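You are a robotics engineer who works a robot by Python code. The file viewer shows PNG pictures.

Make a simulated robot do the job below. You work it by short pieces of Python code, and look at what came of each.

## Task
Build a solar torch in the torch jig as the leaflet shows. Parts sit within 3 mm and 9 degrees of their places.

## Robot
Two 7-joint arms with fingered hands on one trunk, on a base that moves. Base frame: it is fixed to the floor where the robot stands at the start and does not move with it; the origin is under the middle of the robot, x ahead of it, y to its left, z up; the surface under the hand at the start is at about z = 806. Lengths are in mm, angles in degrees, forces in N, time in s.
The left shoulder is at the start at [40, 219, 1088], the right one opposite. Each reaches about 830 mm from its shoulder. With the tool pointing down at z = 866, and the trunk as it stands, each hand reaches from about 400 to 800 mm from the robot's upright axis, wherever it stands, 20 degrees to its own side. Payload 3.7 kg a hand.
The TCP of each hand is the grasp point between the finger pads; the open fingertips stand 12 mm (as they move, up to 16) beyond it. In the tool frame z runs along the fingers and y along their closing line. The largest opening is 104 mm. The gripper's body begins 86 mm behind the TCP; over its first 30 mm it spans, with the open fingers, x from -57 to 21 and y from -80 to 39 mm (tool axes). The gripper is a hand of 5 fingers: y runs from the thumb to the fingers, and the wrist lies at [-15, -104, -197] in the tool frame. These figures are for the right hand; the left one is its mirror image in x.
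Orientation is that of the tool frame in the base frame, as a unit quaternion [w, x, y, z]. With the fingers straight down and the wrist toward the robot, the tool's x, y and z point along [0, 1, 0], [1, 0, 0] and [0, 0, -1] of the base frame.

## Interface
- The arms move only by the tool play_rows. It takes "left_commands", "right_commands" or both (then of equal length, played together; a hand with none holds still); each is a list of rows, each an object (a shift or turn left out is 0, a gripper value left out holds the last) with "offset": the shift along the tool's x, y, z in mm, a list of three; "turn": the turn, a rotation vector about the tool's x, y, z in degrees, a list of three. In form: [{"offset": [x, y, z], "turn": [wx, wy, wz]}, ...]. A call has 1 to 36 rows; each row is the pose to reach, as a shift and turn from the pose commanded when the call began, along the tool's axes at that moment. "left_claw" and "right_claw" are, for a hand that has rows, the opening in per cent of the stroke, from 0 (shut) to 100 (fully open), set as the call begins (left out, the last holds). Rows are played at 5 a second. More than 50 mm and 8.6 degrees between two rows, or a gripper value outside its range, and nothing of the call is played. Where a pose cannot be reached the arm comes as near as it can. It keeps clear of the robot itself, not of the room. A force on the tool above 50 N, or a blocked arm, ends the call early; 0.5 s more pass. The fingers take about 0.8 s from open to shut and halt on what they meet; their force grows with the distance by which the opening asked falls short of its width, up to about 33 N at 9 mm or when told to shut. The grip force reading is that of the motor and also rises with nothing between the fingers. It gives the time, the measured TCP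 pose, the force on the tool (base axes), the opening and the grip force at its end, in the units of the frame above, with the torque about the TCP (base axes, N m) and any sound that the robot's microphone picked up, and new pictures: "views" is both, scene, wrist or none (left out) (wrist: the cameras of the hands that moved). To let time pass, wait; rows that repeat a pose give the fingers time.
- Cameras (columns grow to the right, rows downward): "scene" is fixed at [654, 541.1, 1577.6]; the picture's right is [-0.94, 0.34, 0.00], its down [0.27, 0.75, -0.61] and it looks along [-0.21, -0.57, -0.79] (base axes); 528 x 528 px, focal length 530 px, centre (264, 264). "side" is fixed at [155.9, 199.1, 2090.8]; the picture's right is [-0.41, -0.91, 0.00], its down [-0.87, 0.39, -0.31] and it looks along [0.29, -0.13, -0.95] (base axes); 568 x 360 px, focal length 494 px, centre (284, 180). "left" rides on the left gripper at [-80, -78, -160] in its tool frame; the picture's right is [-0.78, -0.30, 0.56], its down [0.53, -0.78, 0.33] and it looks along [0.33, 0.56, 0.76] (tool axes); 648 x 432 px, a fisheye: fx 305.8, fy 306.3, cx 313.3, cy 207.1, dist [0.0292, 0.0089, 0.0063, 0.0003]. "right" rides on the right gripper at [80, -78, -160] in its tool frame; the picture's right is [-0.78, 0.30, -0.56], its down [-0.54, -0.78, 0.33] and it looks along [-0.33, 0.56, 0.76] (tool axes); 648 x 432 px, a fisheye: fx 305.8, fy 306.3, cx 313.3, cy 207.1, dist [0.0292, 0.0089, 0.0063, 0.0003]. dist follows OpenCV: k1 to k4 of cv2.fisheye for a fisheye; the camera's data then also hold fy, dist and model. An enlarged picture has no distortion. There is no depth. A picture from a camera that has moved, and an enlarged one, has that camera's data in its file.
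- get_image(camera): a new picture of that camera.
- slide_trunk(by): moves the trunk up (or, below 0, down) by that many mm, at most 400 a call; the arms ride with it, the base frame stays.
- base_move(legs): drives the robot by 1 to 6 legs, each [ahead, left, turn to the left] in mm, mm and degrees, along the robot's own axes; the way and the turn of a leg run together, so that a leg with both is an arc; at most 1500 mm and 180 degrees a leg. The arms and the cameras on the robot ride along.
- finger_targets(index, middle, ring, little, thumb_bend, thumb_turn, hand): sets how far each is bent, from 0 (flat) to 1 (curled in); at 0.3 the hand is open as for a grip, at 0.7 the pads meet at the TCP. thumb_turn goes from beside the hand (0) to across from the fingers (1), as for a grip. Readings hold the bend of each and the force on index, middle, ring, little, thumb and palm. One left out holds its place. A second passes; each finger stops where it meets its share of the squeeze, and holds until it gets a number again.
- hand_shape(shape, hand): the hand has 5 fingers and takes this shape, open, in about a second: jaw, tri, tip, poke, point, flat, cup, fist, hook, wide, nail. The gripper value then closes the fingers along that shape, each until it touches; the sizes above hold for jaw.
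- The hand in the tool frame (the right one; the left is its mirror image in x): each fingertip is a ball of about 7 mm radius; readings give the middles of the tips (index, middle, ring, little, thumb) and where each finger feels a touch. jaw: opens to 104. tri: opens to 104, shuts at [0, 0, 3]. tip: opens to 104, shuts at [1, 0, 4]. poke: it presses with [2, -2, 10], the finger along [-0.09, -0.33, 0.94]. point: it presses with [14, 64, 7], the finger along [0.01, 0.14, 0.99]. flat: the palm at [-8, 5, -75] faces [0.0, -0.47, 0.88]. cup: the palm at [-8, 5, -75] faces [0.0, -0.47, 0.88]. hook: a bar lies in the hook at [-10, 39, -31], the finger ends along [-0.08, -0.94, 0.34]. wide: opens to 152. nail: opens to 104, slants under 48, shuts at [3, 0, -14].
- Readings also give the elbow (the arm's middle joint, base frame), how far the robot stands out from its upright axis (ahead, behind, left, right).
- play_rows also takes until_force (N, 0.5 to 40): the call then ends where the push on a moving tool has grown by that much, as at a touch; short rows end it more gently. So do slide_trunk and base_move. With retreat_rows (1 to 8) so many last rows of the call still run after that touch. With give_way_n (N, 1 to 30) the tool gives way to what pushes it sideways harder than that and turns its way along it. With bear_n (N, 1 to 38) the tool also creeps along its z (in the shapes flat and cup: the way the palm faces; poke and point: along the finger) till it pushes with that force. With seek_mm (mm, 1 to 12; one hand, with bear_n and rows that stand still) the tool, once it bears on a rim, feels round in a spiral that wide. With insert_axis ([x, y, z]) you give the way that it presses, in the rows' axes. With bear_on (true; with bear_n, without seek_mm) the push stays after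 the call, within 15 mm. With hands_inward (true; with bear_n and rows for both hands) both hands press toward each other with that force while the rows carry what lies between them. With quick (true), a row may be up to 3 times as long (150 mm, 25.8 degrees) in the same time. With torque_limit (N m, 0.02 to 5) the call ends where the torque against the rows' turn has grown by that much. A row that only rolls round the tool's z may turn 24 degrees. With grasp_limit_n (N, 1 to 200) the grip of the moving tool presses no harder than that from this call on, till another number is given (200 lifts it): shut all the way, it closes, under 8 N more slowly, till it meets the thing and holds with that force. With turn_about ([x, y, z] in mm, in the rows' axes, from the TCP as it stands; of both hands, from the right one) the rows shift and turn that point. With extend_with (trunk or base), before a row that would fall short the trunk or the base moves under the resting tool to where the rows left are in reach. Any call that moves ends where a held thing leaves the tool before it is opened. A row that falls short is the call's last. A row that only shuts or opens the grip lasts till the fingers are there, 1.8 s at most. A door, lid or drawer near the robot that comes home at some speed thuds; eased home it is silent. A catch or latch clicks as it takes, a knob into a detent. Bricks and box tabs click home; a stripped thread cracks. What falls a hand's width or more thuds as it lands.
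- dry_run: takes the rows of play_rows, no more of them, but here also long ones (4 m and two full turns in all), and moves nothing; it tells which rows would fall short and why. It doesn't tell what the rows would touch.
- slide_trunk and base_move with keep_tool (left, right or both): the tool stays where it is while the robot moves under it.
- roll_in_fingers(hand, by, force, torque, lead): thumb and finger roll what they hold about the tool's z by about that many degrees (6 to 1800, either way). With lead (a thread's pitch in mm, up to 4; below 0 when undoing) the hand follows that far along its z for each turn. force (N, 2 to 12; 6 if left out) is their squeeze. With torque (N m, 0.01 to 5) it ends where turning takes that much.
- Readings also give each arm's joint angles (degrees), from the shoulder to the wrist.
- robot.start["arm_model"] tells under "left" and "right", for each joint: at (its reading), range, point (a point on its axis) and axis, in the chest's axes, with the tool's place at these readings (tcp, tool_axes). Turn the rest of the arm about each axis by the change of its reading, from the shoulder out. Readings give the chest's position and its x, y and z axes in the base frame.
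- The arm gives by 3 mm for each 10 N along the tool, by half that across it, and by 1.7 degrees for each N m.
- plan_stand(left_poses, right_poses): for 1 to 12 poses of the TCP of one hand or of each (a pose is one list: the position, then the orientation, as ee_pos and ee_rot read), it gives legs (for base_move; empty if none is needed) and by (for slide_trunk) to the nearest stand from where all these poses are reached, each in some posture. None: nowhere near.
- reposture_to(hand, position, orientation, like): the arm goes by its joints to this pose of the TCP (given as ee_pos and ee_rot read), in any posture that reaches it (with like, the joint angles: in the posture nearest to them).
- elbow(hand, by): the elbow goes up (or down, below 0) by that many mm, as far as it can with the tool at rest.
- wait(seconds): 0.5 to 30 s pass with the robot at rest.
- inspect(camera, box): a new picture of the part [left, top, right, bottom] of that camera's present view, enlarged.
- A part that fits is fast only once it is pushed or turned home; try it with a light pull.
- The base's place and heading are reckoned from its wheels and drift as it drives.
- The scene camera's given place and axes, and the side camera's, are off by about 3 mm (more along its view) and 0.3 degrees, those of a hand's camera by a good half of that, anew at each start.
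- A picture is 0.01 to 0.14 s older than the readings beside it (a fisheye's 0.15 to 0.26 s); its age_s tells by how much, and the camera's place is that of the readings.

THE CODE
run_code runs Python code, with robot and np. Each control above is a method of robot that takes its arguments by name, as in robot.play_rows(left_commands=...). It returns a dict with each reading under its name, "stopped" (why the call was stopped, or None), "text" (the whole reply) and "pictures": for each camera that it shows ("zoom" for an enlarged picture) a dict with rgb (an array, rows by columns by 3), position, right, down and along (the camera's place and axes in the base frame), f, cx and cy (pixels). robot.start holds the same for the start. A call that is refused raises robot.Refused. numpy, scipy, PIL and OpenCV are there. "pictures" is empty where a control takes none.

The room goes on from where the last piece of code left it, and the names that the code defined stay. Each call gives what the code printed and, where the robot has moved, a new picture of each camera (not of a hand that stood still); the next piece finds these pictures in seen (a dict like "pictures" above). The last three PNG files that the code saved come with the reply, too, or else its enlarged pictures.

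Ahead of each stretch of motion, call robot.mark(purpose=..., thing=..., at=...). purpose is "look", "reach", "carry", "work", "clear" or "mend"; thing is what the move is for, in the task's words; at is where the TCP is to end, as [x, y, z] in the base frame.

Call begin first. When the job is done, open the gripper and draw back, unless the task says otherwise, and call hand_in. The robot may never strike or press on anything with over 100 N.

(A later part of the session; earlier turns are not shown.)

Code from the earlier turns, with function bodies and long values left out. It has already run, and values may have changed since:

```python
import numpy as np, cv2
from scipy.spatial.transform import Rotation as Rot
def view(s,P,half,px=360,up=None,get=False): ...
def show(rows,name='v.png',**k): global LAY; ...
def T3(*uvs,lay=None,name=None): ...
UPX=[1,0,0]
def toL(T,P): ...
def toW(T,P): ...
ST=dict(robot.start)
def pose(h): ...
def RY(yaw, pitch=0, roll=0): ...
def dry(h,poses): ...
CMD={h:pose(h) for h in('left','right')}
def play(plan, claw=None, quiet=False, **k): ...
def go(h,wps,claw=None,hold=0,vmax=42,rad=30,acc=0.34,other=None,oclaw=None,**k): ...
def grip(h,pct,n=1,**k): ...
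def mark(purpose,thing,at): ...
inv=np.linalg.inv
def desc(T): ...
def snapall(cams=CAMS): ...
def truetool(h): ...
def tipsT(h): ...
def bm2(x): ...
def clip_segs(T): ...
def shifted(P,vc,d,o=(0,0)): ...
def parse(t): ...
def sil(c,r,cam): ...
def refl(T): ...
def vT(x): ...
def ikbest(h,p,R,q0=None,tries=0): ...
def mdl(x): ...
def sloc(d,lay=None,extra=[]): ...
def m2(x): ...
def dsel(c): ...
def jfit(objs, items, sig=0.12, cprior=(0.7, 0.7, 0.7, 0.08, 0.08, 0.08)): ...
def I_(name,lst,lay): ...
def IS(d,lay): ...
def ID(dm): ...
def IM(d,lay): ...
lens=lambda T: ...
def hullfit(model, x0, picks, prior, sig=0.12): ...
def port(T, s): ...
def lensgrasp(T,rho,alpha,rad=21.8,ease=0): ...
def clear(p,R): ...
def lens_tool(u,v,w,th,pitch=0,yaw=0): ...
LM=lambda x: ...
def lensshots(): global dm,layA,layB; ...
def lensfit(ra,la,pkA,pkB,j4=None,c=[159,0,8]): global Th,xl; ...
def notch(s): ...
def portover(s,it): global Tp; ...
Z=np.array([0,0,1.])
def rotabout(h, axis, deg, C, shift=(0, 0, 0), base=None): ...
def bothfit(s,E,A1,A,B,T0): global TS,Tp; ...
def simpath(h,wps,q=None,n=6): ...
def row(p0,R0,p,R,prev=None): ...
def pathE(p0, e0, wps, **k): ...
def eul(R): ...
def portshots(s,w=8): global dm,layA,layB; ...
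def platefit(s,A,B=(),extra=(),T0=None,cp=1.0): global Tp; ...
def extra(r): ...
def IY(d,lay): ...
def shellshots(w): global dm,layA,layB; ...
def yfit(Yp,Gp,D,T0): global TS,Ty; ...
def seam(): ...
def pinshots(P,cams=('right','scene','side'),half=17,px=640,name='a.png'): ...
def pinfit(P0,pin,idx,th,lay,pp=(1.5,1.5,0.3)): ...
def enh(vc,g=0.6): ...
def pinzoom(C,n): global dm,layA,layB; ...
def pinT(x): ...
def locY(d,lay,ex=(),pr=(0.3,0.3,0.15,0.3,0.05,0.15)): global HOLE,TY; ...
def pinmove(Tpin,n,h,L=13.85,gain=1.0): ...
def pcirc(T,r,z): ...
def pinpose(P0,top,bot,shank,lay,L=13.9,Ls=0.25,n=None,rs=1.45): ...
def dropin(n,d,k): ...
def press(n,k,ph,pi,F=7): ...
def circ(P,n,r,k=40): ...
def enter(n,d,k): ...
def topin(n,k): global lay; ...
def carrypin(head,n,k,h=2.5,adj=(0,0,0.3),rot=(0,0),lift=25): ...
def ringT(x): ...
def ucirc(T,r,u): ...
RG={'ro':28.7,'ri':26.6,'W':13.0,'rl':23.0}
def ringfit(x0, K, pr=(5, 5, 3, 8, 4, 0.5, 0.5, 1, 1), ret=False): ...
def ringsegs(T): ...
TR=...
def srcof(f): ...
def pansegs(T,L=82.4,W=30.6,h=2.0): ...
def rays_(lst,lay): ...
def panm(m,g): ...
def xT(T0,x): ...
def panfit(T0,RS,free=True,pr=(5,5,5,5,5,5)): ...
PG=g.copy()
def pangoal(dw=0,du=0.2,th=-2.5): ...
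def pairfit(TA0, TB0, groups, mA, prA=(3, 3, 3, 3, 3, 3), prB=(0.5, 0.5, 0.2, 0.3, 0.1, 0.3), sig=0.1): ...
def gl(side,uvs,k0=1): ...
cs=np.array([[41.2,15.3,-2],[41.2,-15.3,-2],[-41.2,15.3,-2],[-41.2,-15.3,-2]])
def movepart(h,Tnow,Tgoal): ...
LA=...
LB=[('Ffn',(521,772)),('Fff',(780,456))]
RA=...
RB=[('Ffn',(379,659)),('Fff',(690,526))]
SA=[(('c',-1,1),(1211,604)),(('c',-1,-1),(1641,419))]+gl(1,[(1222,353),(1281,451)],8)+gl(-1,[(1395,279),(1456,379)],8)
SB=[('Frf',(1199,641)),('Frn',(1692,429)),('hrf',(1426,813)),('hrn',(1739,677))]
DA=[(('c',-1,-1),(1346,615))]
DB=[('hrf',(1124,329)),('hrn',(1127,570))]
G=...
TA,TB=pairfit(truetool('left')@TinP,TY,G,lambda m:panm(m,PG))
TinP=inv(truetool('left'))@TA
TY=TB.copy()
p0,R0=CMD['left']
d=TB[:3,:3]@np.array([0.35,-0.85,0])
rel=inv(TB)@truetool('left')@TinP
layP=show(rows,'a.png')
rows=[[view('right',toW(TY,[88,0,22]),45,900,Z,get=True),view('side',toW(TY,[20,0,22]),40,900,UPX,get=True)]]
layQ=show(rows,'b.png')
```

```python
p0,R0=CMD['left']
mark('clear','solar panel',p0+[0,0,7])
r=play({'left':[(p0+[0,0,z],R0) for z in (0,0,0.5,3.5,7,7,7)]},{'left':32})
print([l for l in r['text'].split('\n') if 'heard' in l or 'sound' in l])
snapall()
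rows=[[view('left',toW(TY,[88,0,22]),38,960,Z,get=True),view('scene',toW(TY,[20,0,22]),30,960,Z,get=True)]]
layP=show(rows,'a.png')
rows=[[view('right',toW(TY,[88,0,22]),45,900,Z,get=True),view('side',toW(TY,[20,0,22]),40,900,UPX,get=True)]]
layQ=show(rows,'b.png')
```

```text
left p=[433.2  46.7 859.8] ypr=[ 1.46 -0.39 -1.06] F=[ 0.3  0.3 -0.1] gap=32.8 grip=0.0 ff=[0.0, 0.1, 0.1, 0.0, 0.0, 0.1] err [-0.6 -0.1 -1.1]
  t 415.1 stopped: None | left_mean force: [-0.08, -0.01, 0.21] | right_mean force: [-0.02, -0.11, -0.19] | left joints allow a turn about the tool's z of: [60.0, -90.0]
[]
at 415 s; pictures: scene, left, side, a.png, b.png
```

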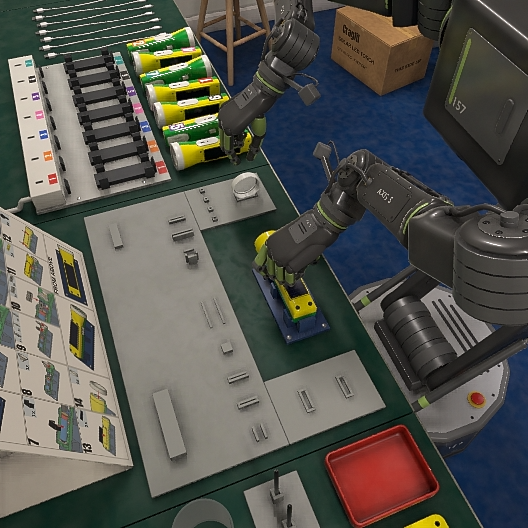

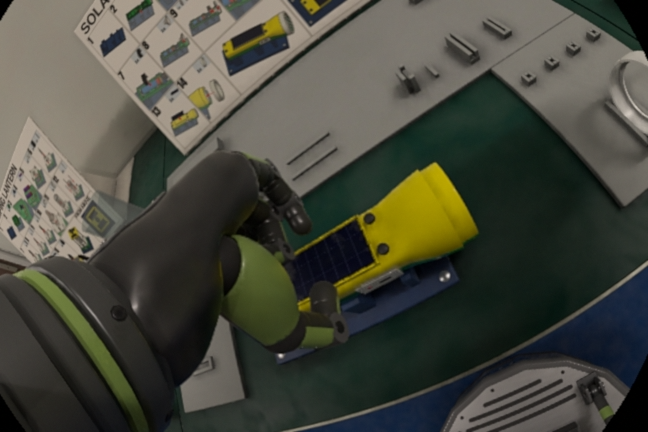

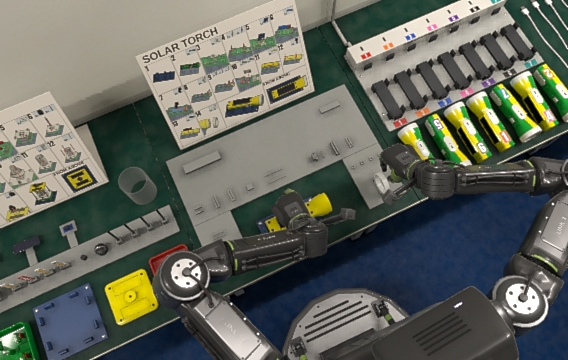

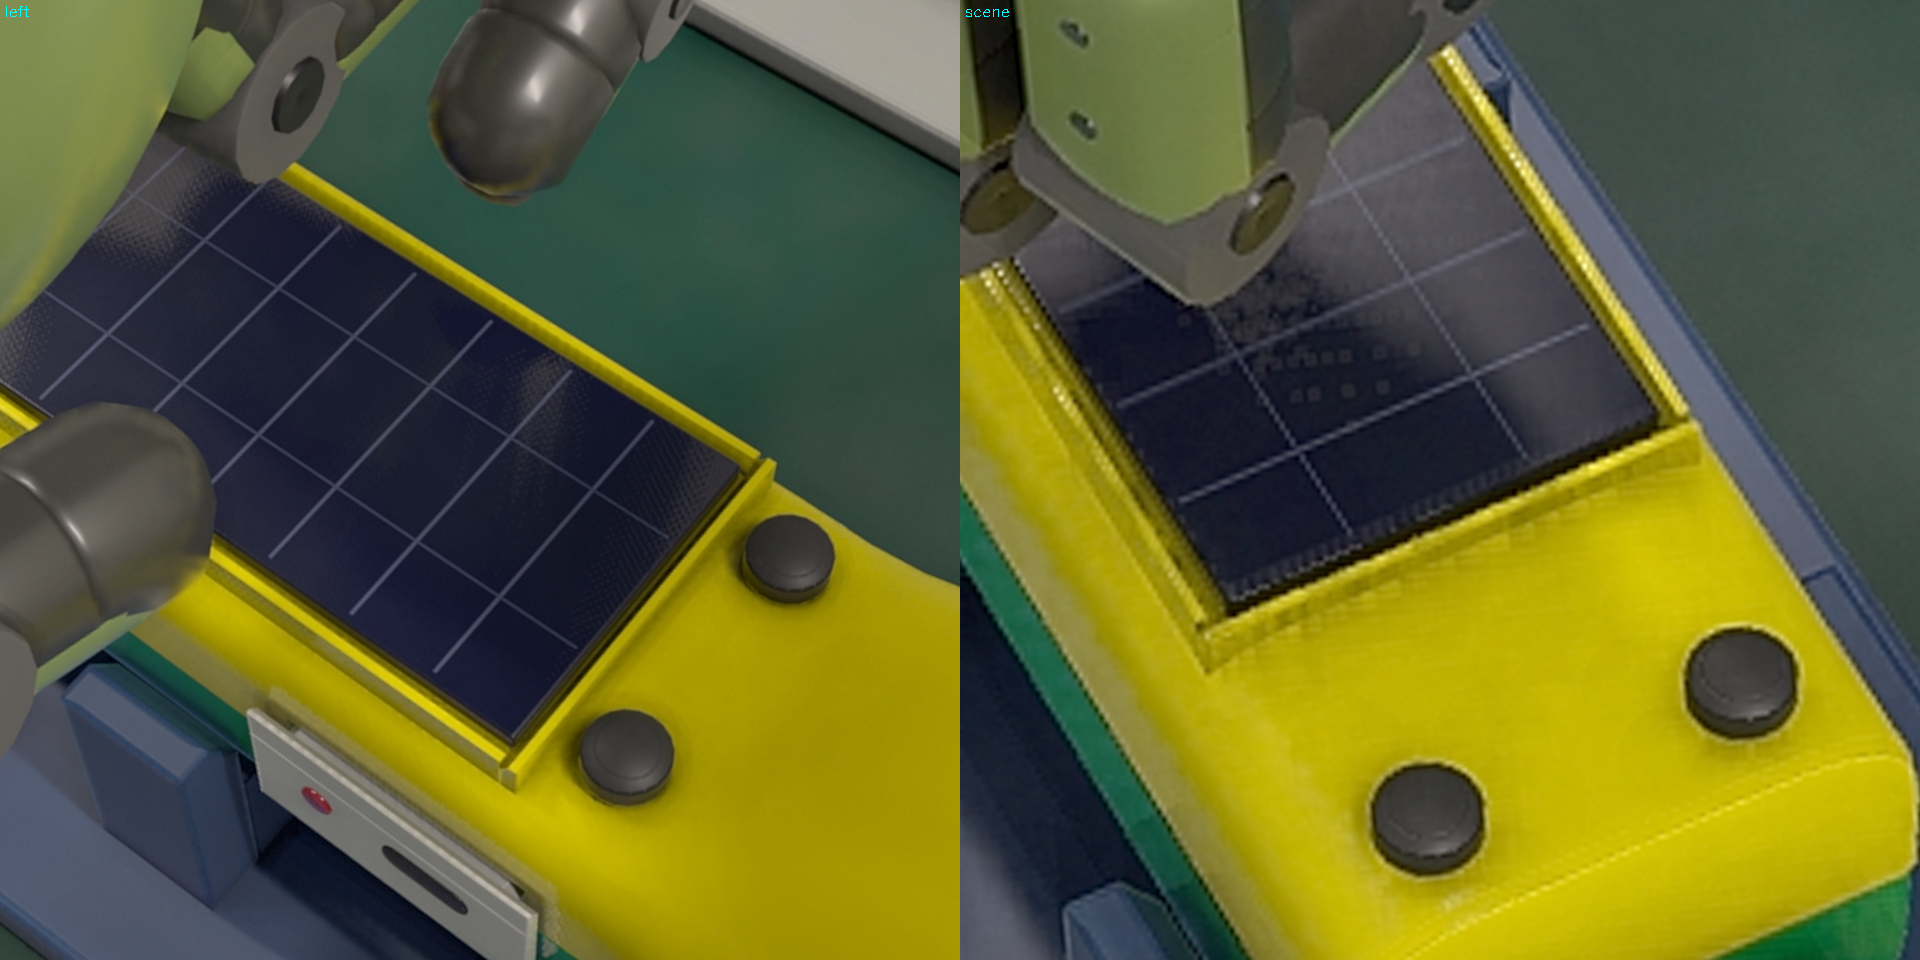

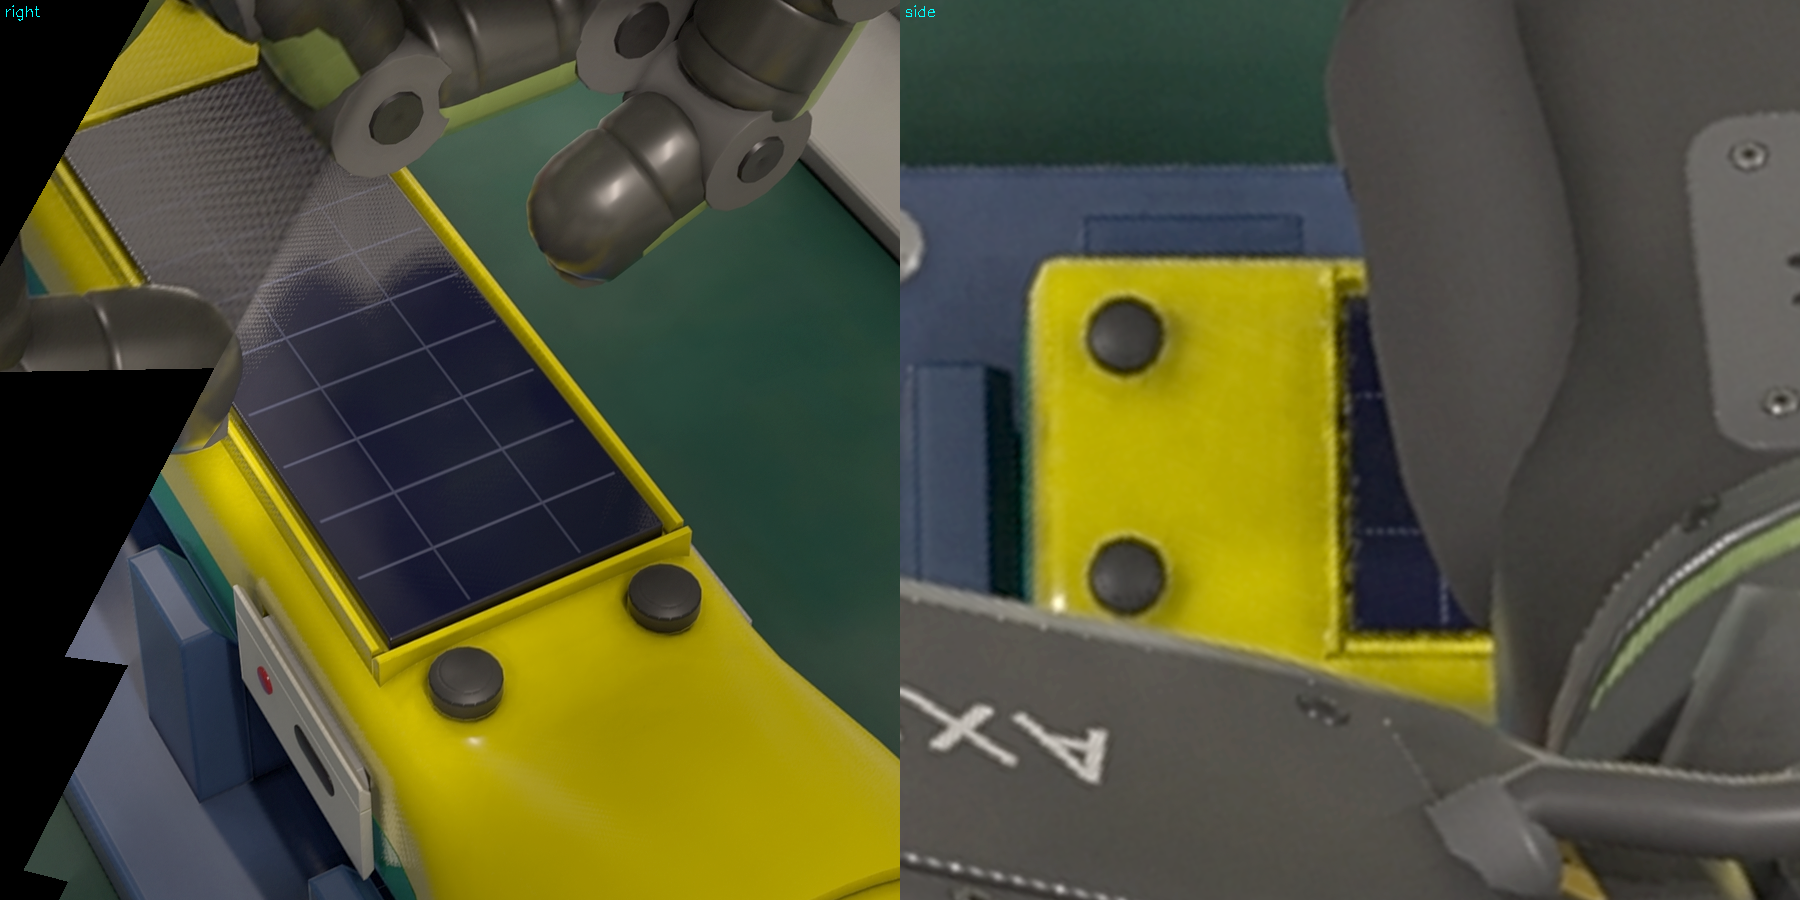

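```python
p0,R0=CMD['left']; tt=toL(TY,tipsT('left')[[0,4]]); print(np.round(tt,1))
m=tt.mean(0); d=TY[:3,:3]@np.array([61.3-m[0],-m[1],0]); print(d)
mark('work','solar panel',p0+d+[0,0,-8])
rows_=[(p0+d*0.45+[0,0,1],R0),(p0+d*0.9+[0,0,0.5],R0)]+[(p0+d+[0,0,-z],R0) for z in (1.5,4,6,7.5,9,10.5,12,13)]
r=play({'left':rows_},{'left':10},until_force=8)
print([l for l in r['text'].split('\n') if 'heard' in l or 'sound' in l]); print(ST['left_fingertips'])
snapall()
rows=[[view('right',toW(TY,[70,0,22]),50,900,Z,get=True),view('left',toW(TY,[80,0,22]),45,900,Z,get=True)]]
layQ=show(rows,'b.png')
```

```text
[[ 71.9  25.4  30.5]
 [ 72.  -23.6  30.8]]
[-1.   10.63  0.01]
left p=[431.3  57.7 853. ] ypr=[ 1.46 -0.47 -1.14] F=[-0.9  0.4  2.5] gap=10.7 grip=0.0 ff=[2.3, 0.0, 0.1, 0.1, 0.3, 0.0] err [-1.5   0.27  5.09]
  t 417.9 stopped: stopped in row 10 (left hand): the force on the tool changed by as much as was asked; the commanded pose now lies on the row's line, as far along as the tool got | left_touch: [[-6.5, 12.0, -6.5], -, -, -, -] | left joints allow a turn about the tool's z of: [60.0, -90.0] | heard: snap | stopped in row 10 (left hand): the force on the tool changed by as much as was asked; the commanded pose now lies on the row's line, as far along as the tool got
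['heard: snap']
[[-3.0, 12.8, -14.1], [9.0, -4.9, -47.1], [24.7, -7.1, -55.4], [36.3, -7.8, -62.0], [-1.2, -12.7, -15.2]]
at 418 s; pictures: scene, left, side, b.png
```

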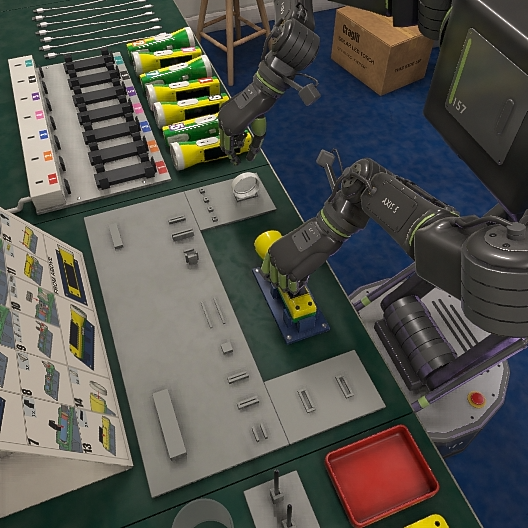

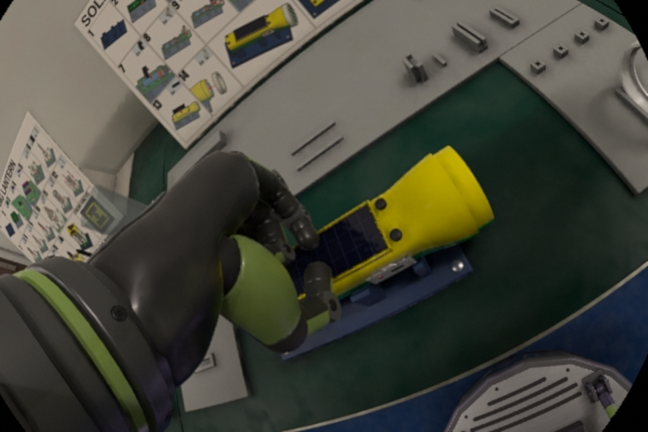

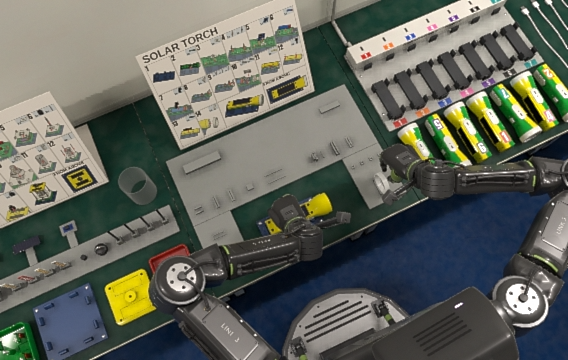

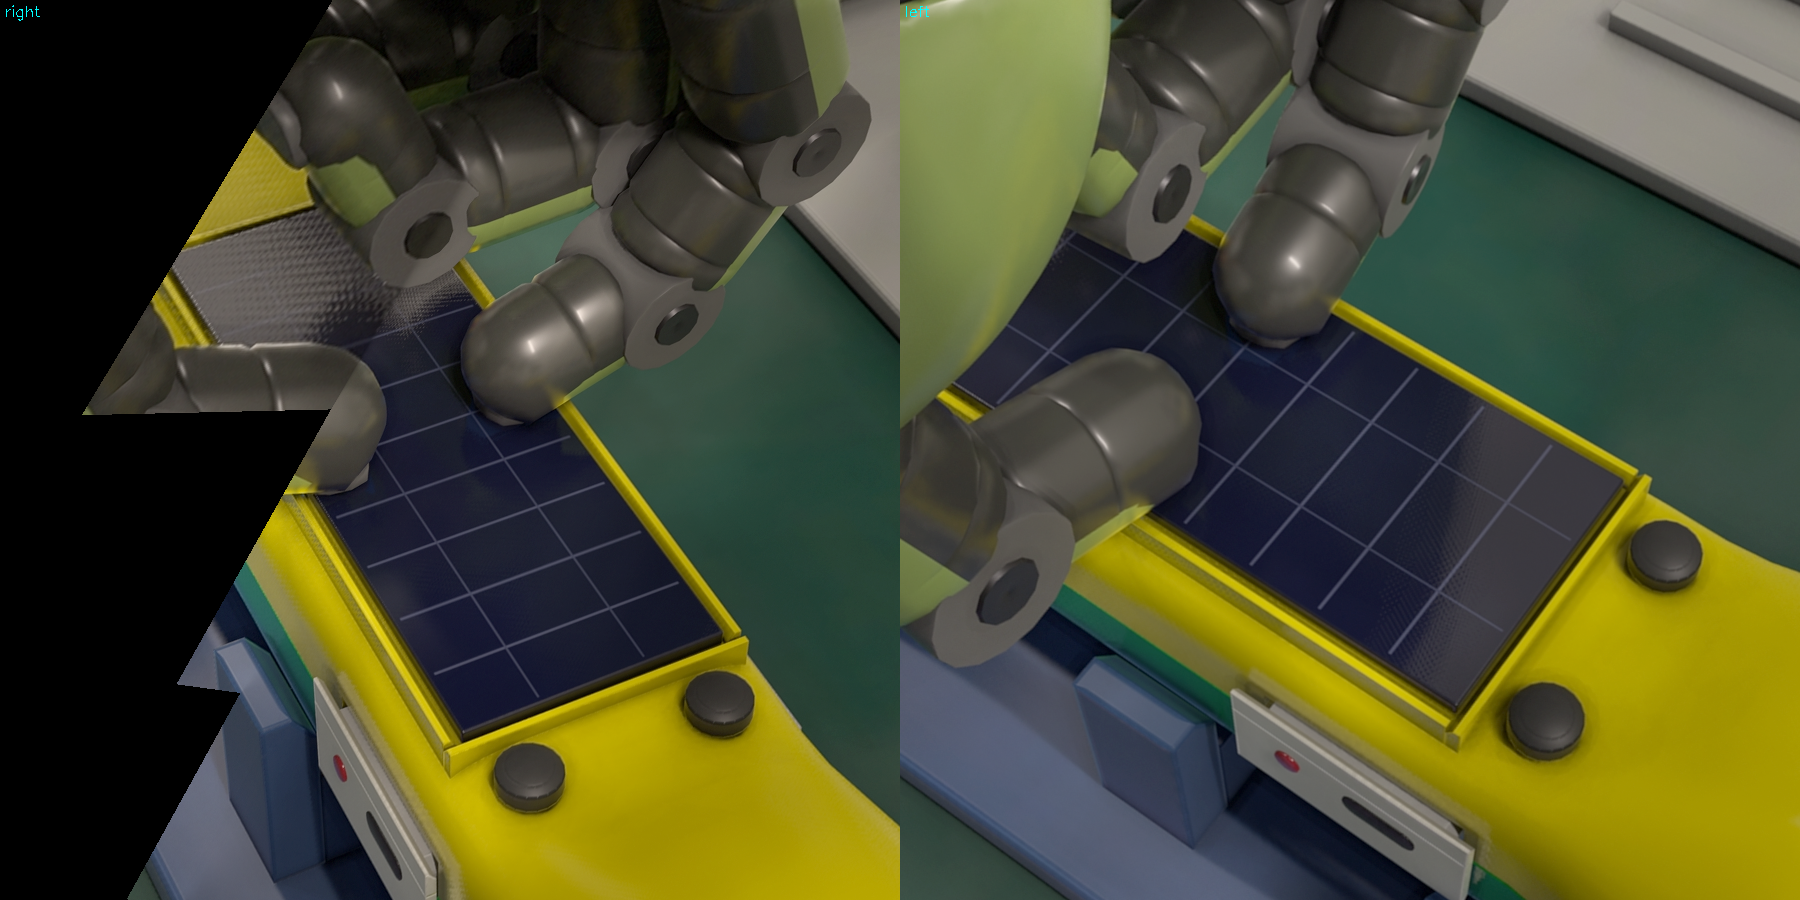

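```python
print(RG, desc(TR)); print(np.round(tipsT('right')[[0,4]],1))
Pr=toW(TR,[6,0,0])
sg=ringsegs(TR); print(type(sg),len(sg))
rows=[[view('right',Pr,42,640,Z,get=True),view('scene',Pr,42,640,Z,get=True),view('side',Pr,42,640,UPX,get=True)]]
layR=show(rows,'a.png')
layR2=show(rows,'b.png',segs=sg)
```

```text
{'ro': np.float64(29.002510555208193), 'ri': np.float64(26.82936376759646), 'W': np.float64(12.493092932332512), 'rl': np.float64(23.0)} p=[ 424.34 -196.7   834.79] rot=[ -0.17  -0.18 -87.59]
[[ 439.4 -204.9  900.2]
 [ 412.5 -205.8  901.4]]
<class 'list'> 3
at 418 s; pictures: a.png, b.png
```

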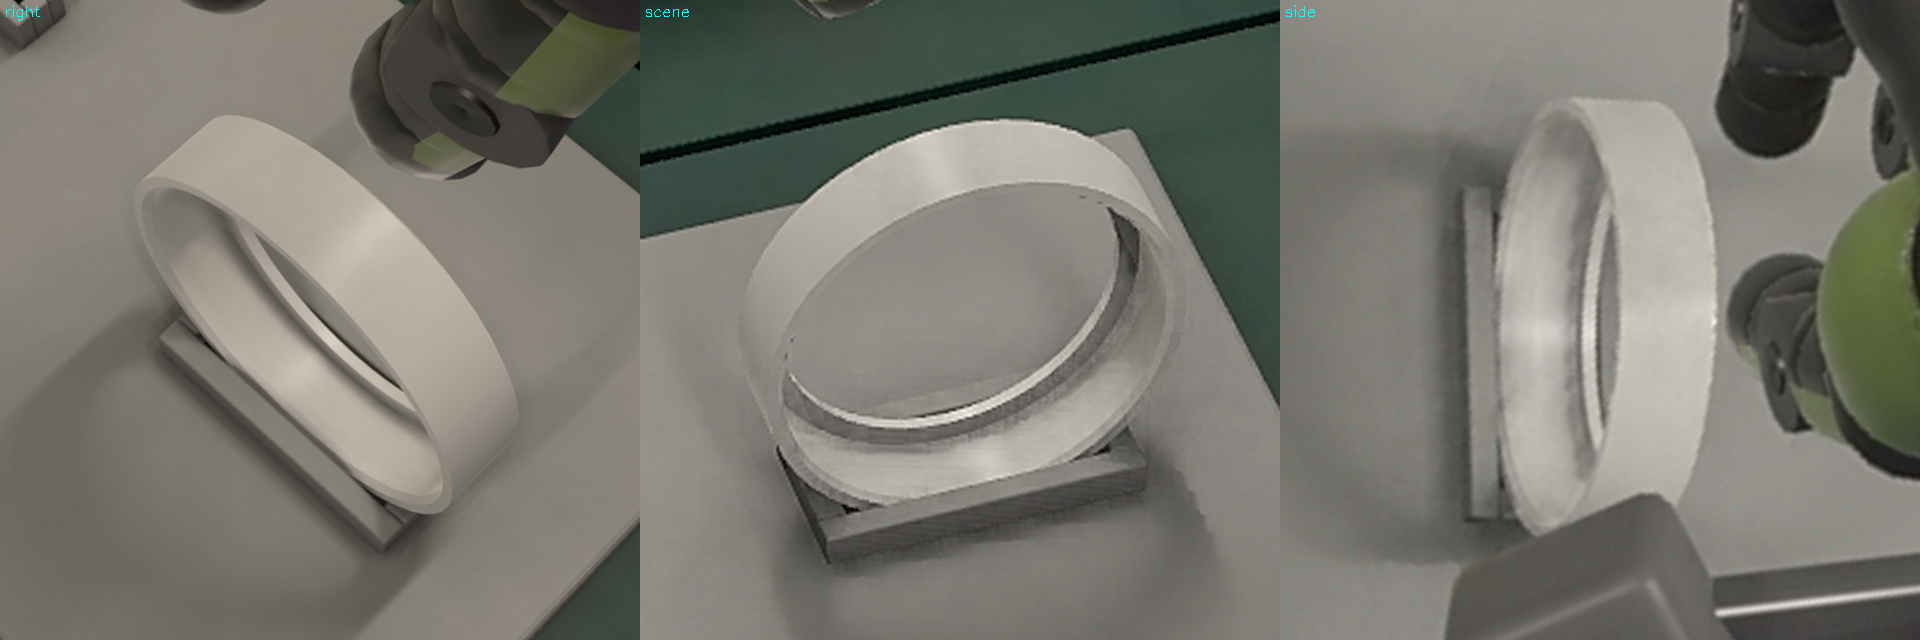

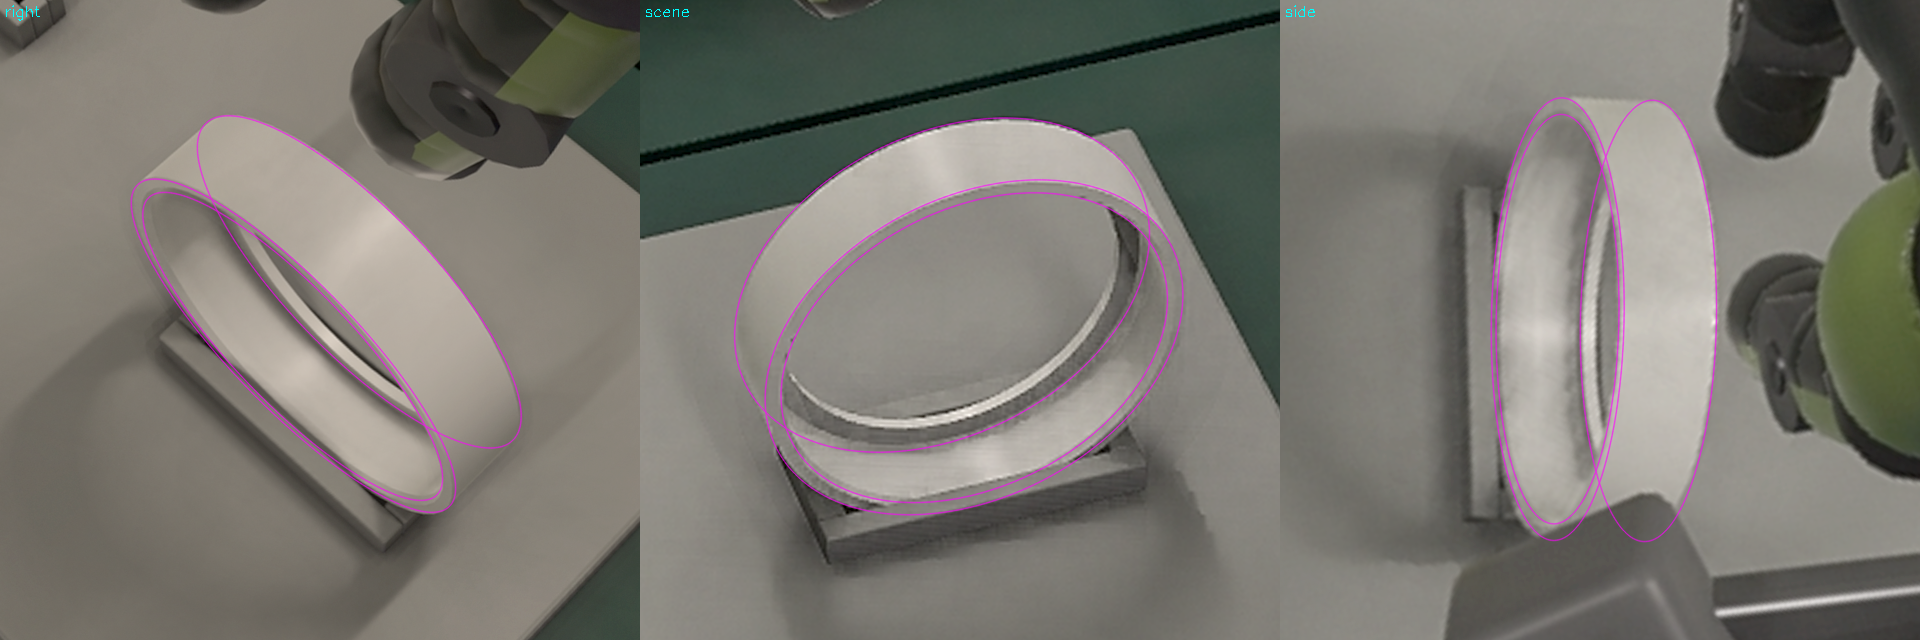

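```python
Tl=truetool('left')
for n,a,b in [('mid DIP hub',(429,236),(1173,192)),('idx DIP hub',(677,324),(1417,180))]:
    P,res=T3(a,b,lay=layQ); print(n,np.round(toL(Tl,P),1),res)
print(ST['left_fingertips'],ST['right_fingertips'],ST['left_bend'],ST['right_bend'])
Pt=pose('right')[0]+[0,-5,20]
rows=[[view('scene',Pt,60,640,Z,get=True),view('left',Pt,60,640,Z,get=True),view('right',Pt,60,640,Z,get=True)]]
layH=show(rows,'a.png')
```

```text
mid DIP hub [  3.1   4.9 -30.3] [0.01 0.01]
idx DIP hub [ -8.4  30.3 -15.9] [0.22 0.22]
[[-3.0, 12.8, -14.1], [9.0, -4.9, -47.1], [24.7, -7.1, -55.4], [36.3, -7.8, -62.0], [-1.2, -12.7, -15.2]] [[-0.4, 13.2, 4.3], [-9.5, -4.3, -46.3], [-24.6, -6.8, -56.3], [-36.7, -7.6, -62.5], [-0.1, -13.8, 3.2]] [0.74, 0.93, 0.95, 0.96, 0.5, 1.0] [0.64, 0.93, 0.95, 0.96, 0.65, 1.0]
at 418 s; pictures: a.png
```

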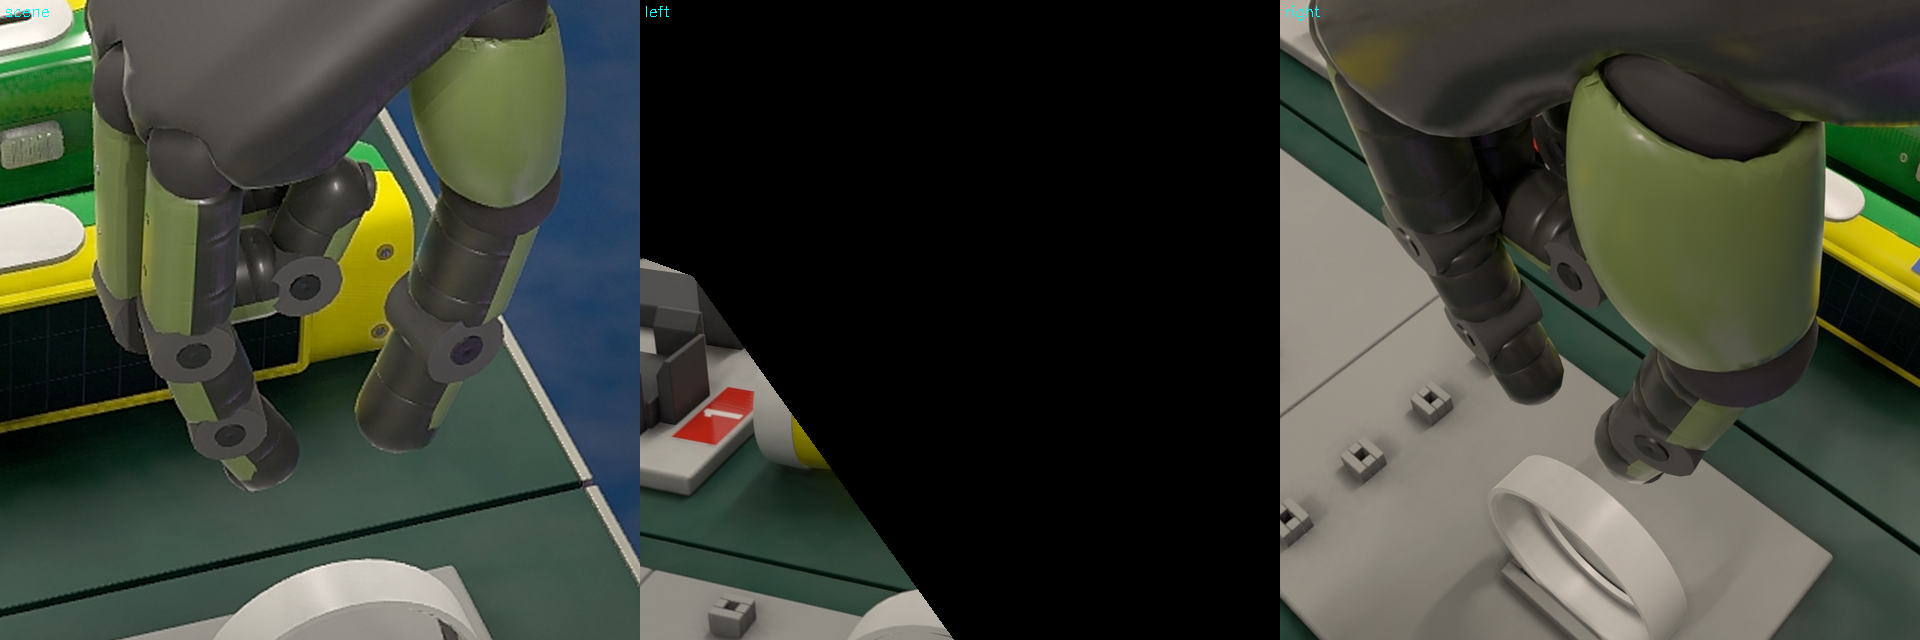

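```python
axr=TR[:3,1].copy(); axr[2]=0; axr/=np.linalg.norm(axr); print(axr)
Rr=Rot.from_rotvec(np.radians(12)*axr).as_matrix()@RY(2.3)
Cp=toW(TR,[6.6,0,0])+[0,0,1.0]
pt=Cp-Rr@np.array([0.7,-0.4,3.4]); offr=CMD['right'][0]-truetool('right')[:3,3]; print(pt,offr,eul(Rr))
pg=pt+offr*0.7
pl0,Rl0=CMD['left']
print(dry('right',[(pg+[0,0,45],Rr),(pg,Rr)]))
mark('reach','bezel ring',pg)
go('right',[(pg+[0,0,52],Rr,10),(pg,Rr,16)],claw=70,hold=2,rad=10,
   other=[(pl0+[0,0,45],RY(1.5)),(np.array([500,320,935.]),RY(1.5))])
snapall()
tt=tipsT('right')[[0,4]]; print(np.round(toL(TR,tt),2), ST['right_fingertips'])
Pr=toW(TR,[6,0,0])
rows=[[view('right',Pr,52,640,Z,get=True),view('scene',Pr,52,640,Z,get=True),view('side',Pr,52,640,UPX,get=True)]]
layR=show(rows,'a.png',segs=ringsegs(TR))
```

```text
[1.   0.04 0.  ]
[ 425.07 -204.66  838.99] [-2.16  2.11  1.41] [ 2.3   0.02 12.  ]
every row is in reach
right fingertips at the last pose, as now bent (base frame): [[437.0, -201.0, 837.0], [421.0, -221.0, 884.0], [418.0, -239.0, 890.0], [418.0, -251.0, 894.0], [410.0, -203.0, 837.0]]
right p=[ 427.8 -205.4  840.3] ypr=[ 2.61  0.06 11.7 ] F=[-0.3 -0.5  1.1] gap=73.9 grip=0.1 ff=[0.0, 0.1, 0.1, 0.0, 0.0, 0.1] err [ 4.23 -2.21  0.32]
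left p=[500.9 320.7 933.4] ypr=[1.46 0.08 0.24] F=[ 0.4 -0.9  0.2] gap=11.6 grip=0.0 ff=[0.0, 0.0, 0.0, 0.0, 0.0, 0.0] err [ 0.9  0.7 -1.6]
  t 421.1 stopped: None | left joints allow a turn about the tool's z of: [190.0, -140.0] | right joints allow a turn about the tool's z of: [110.0, -30.0]
[[  8.18  46.87   1.65]
 [  8.74 -41.72   2.64]] [[-0.3, 43.6, 4.0], [-9.5, -4.3, -46.3], [-24.6, -6.8, -56.3], [-36.7, -7.6, -62.5], [-0.3, -45.0, 3.0]]
at 421 s; pictures: scene, right, left, side, a.png
```

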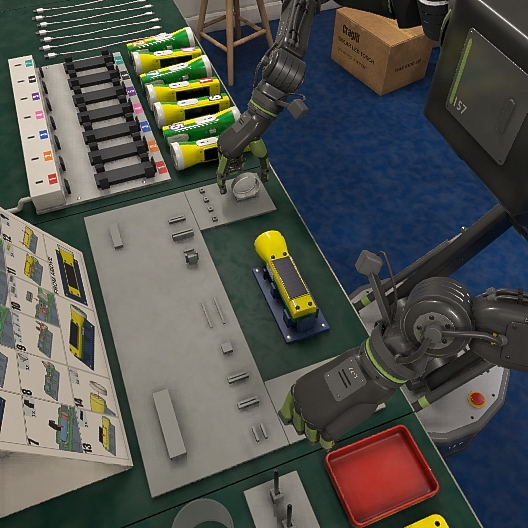

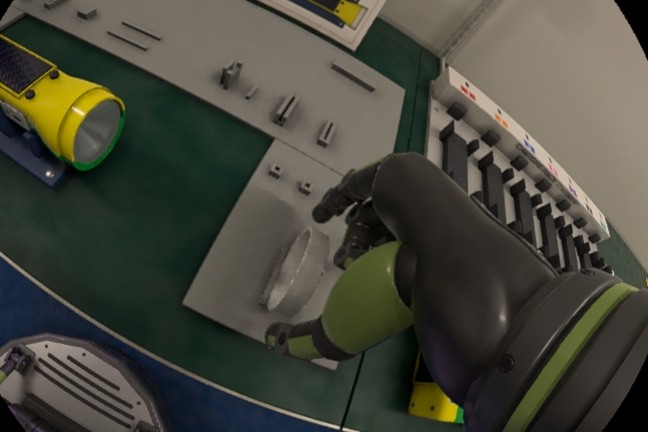

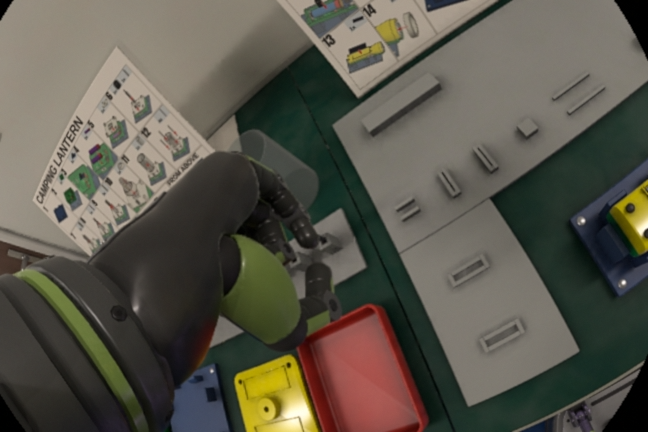

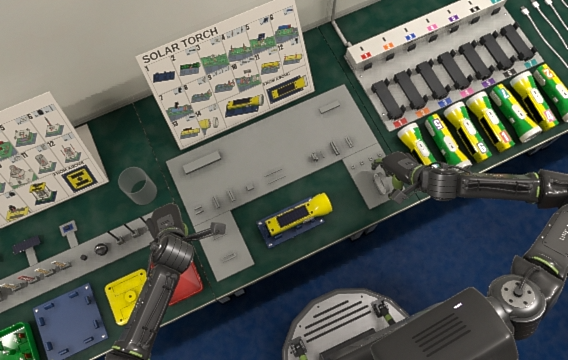

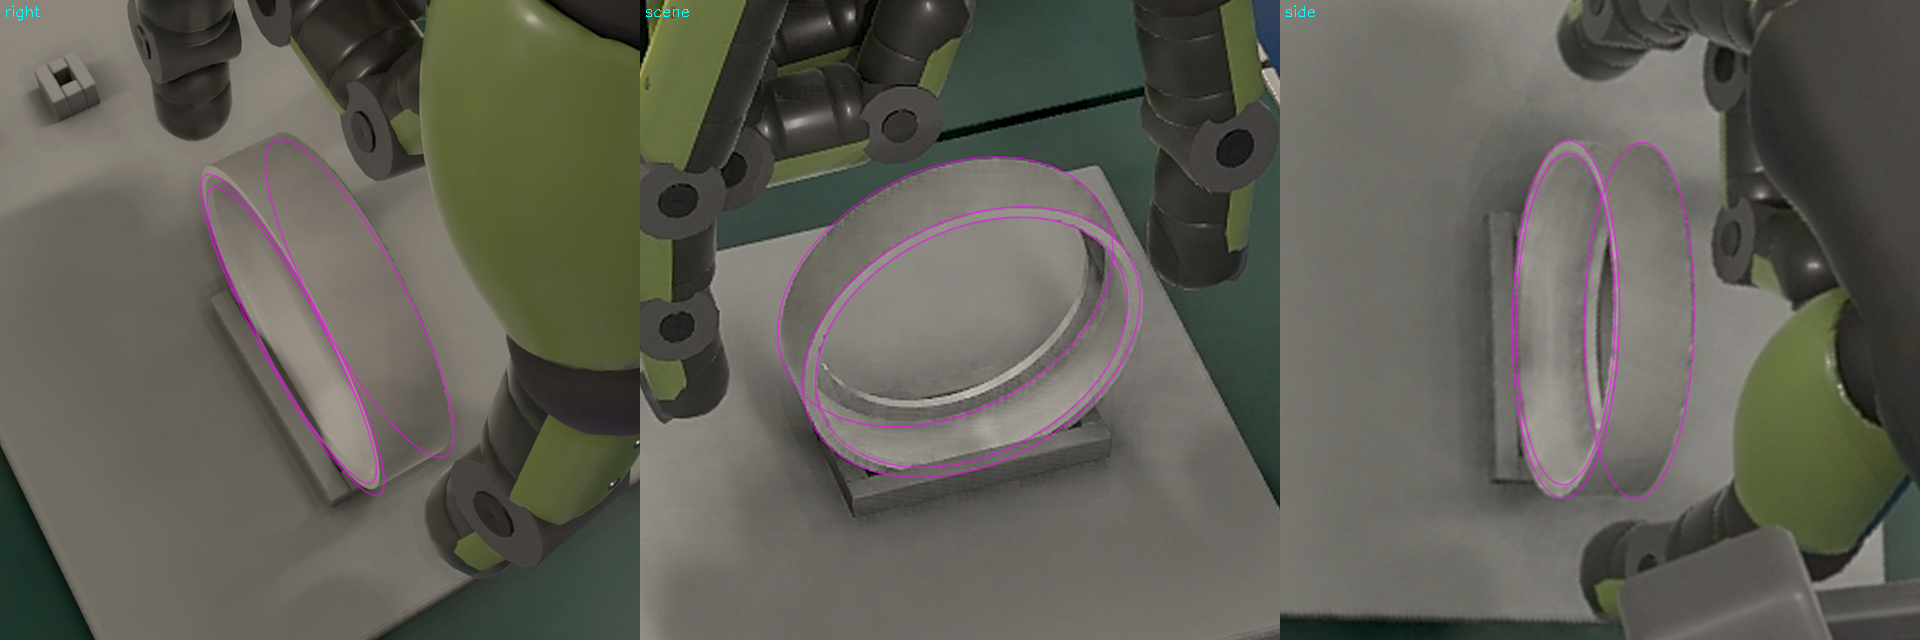

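```python
p0,R0=CMD['right']; d=TR[:3,:3]@np.array([-1.8,-1.9,-1.2])
mark('reach','bezel ring',p0+d)
r=play({'right':[(p0+d*0.7,R0),(p0+d,R0),(p0+d,R0),(p0+d,R0)]},{'right':61})
snapall()
tt=tipsT('right')[[0,4]]; print(np.round(toL(TR,tt),2), ST['right_fingertips'])
rows=[[view('right',Pr,48,640,Z,get=True),view('scene',Pr,48,640,Z,get=True),view('side',Pr,48,640,UPX,get=True)]]
layR=show(rows,'a.png',segs=ringsegs(TR),balls=[(tt[0],6.7),(tt[1],7.4)])
```

```text
right p=[ 425.1 -203.8  838.1] ypr=[ 2.76 -0.12 11.69] F=[ 0.3  0.8 -0.2] gap=63.6 grip=0.1 ff=[0.0, 0.0, 0.0, 0.1, 0.1, 0.1] err [ 3.51 -2.33 -0.67]
  t 422.4 stopped: None | left_mean force: [-0.02, 0.05, -0.04] | right_mean force: [0.15, -0.09, -0.03] | right joints allow a turn about the tool's z of: [110.0, -30.0]
[[  6.1   38.7   -0.39]
 [  6.33 -38.31   1.25]] [[0.2, 38.3, 4.5], [-9.5, -4.3, -46.3], [-24.4, -7.7, -55.4], [-36.7, -7.6, -62.5], [0.7, -38.7, 2.8]]
at 422 s; pictures: scene, right, side, a.png
```

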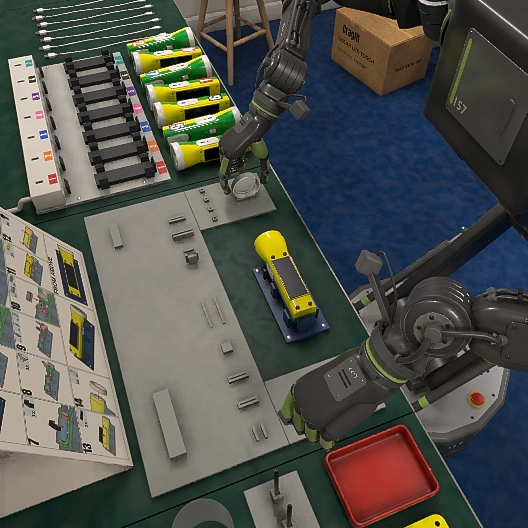

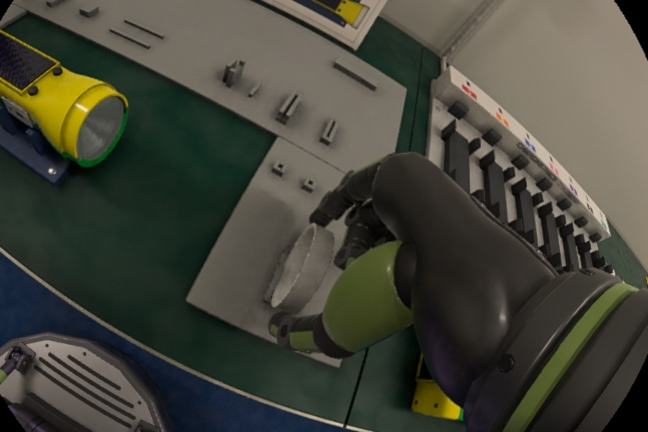

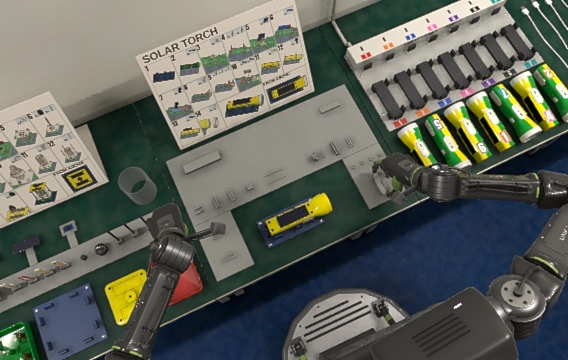

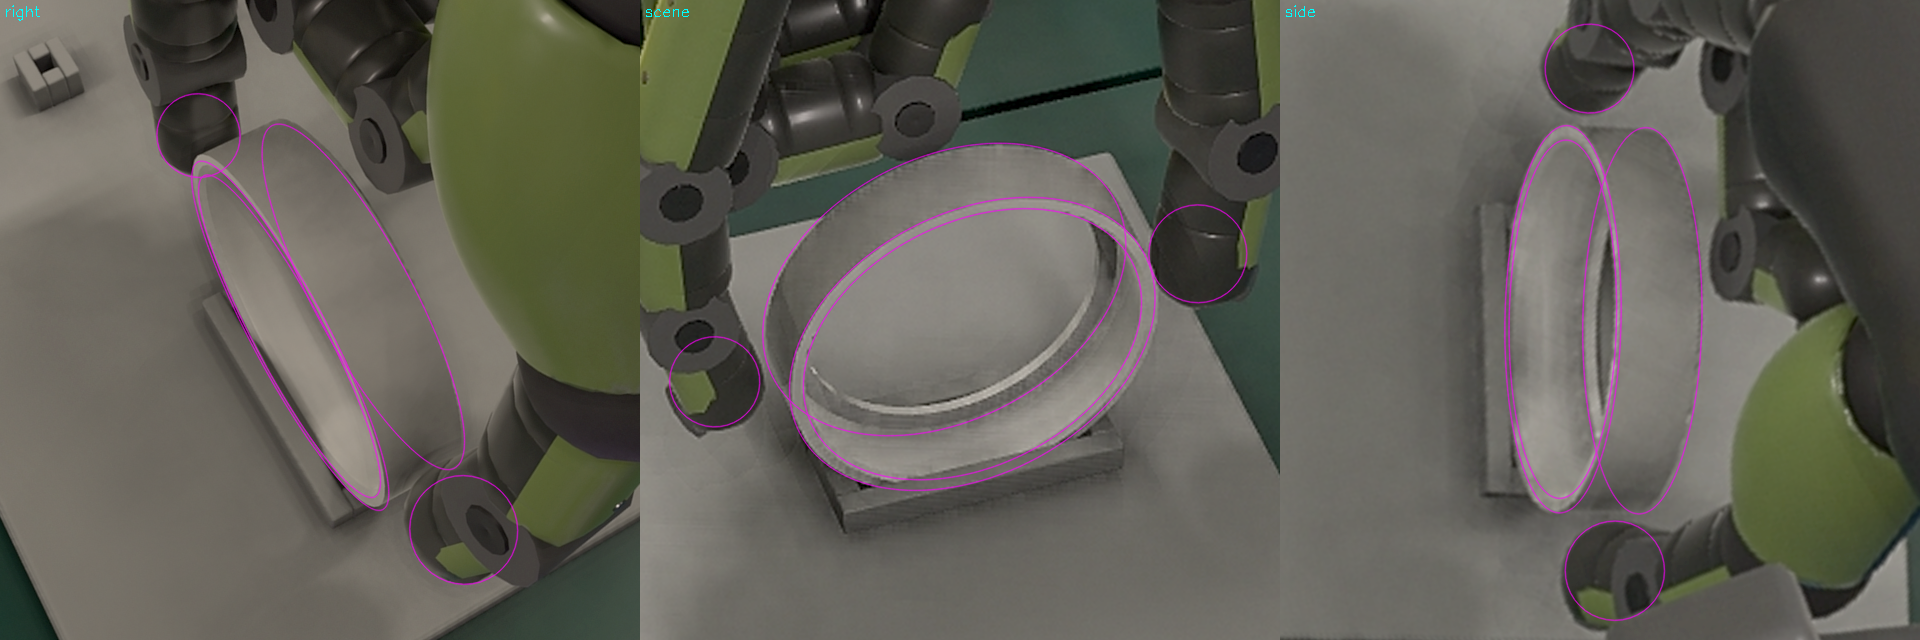

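```python
mark('work','bezel ring',CMD['right'][0])
r=grip('right',0,n=3,grasp_limit_n=14)
snapall()
tt=tipsT('right')[[0,4]]; print(np.round(toL(TR,tt),2), ST['right_fingertips'])
rows=[[view('right',Pr,48,640,Z,get=True),view('scene',Pr,48,640,Z,get=True),view('side',Pr,48,640,UPX,get=True)]]
layR=show(rows,'a.png',segs=ringsegs(TR))
def circ_(T,u,r,n=73):
    a=np.linspace(0,2*np.pi,n); return toW(T,np.c_[np.full(n,u),r*np.cos(a),r*np.sin(a)])
print(np.shape(ringsegs(TR)[0]))
def collarsegs(T): return [circ_(T,162.7,26),circ_(T,151.1,28),circ_(T,151.1,26)]
Pc=toW(TY,[150,0,0])
rowsC=[[view('right',Pc,48,640,Z,get=True),view('scene',Pc,48,640,Z,get=True),view('side',Pc,48,640,UPX,get=True)]]
layC=show(rowsC,'b.png')
layC=show(rowsC,'c.png',segs=collarsegs(TY))
```

```text
right p=[ 425.1 -203.9  838.1] ypr=[ 2.76 -0.12 11.69] F=[-1.3 -0.1  0.1] gap=50.0 grip=13.5 ff=[13.1, 0.1, 0.1, 0.0, 13.1, 0.1] err [ 3.51 -2.43 -0.67]
  t 423.7 stopped: None | left_mean force: [-0.04, -0.36, -0.01] | right_mean force: [0.1, 0.06, -0.1] | right_touch: [[0.1, 28.8, 4.4], -, -, -, [0.2, -28.3, 2.4]] | right joints allow a turn about the tool's z of: [110.0, -30.0]
[[  6.71  33.79   0.11]
 [  7.01 -32.71   1.43]] [[-0.2, 33.4, 3.9], [-9.1, -3.0, -53.2], [-24.6, -7.2, -59.6], [-35.8, -7.6, -67.3], [0.1, -33.1, 2.5]]
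(241, 3)
at 424 s; pictures: scene, right, side, a.png, b.png, c.png
```

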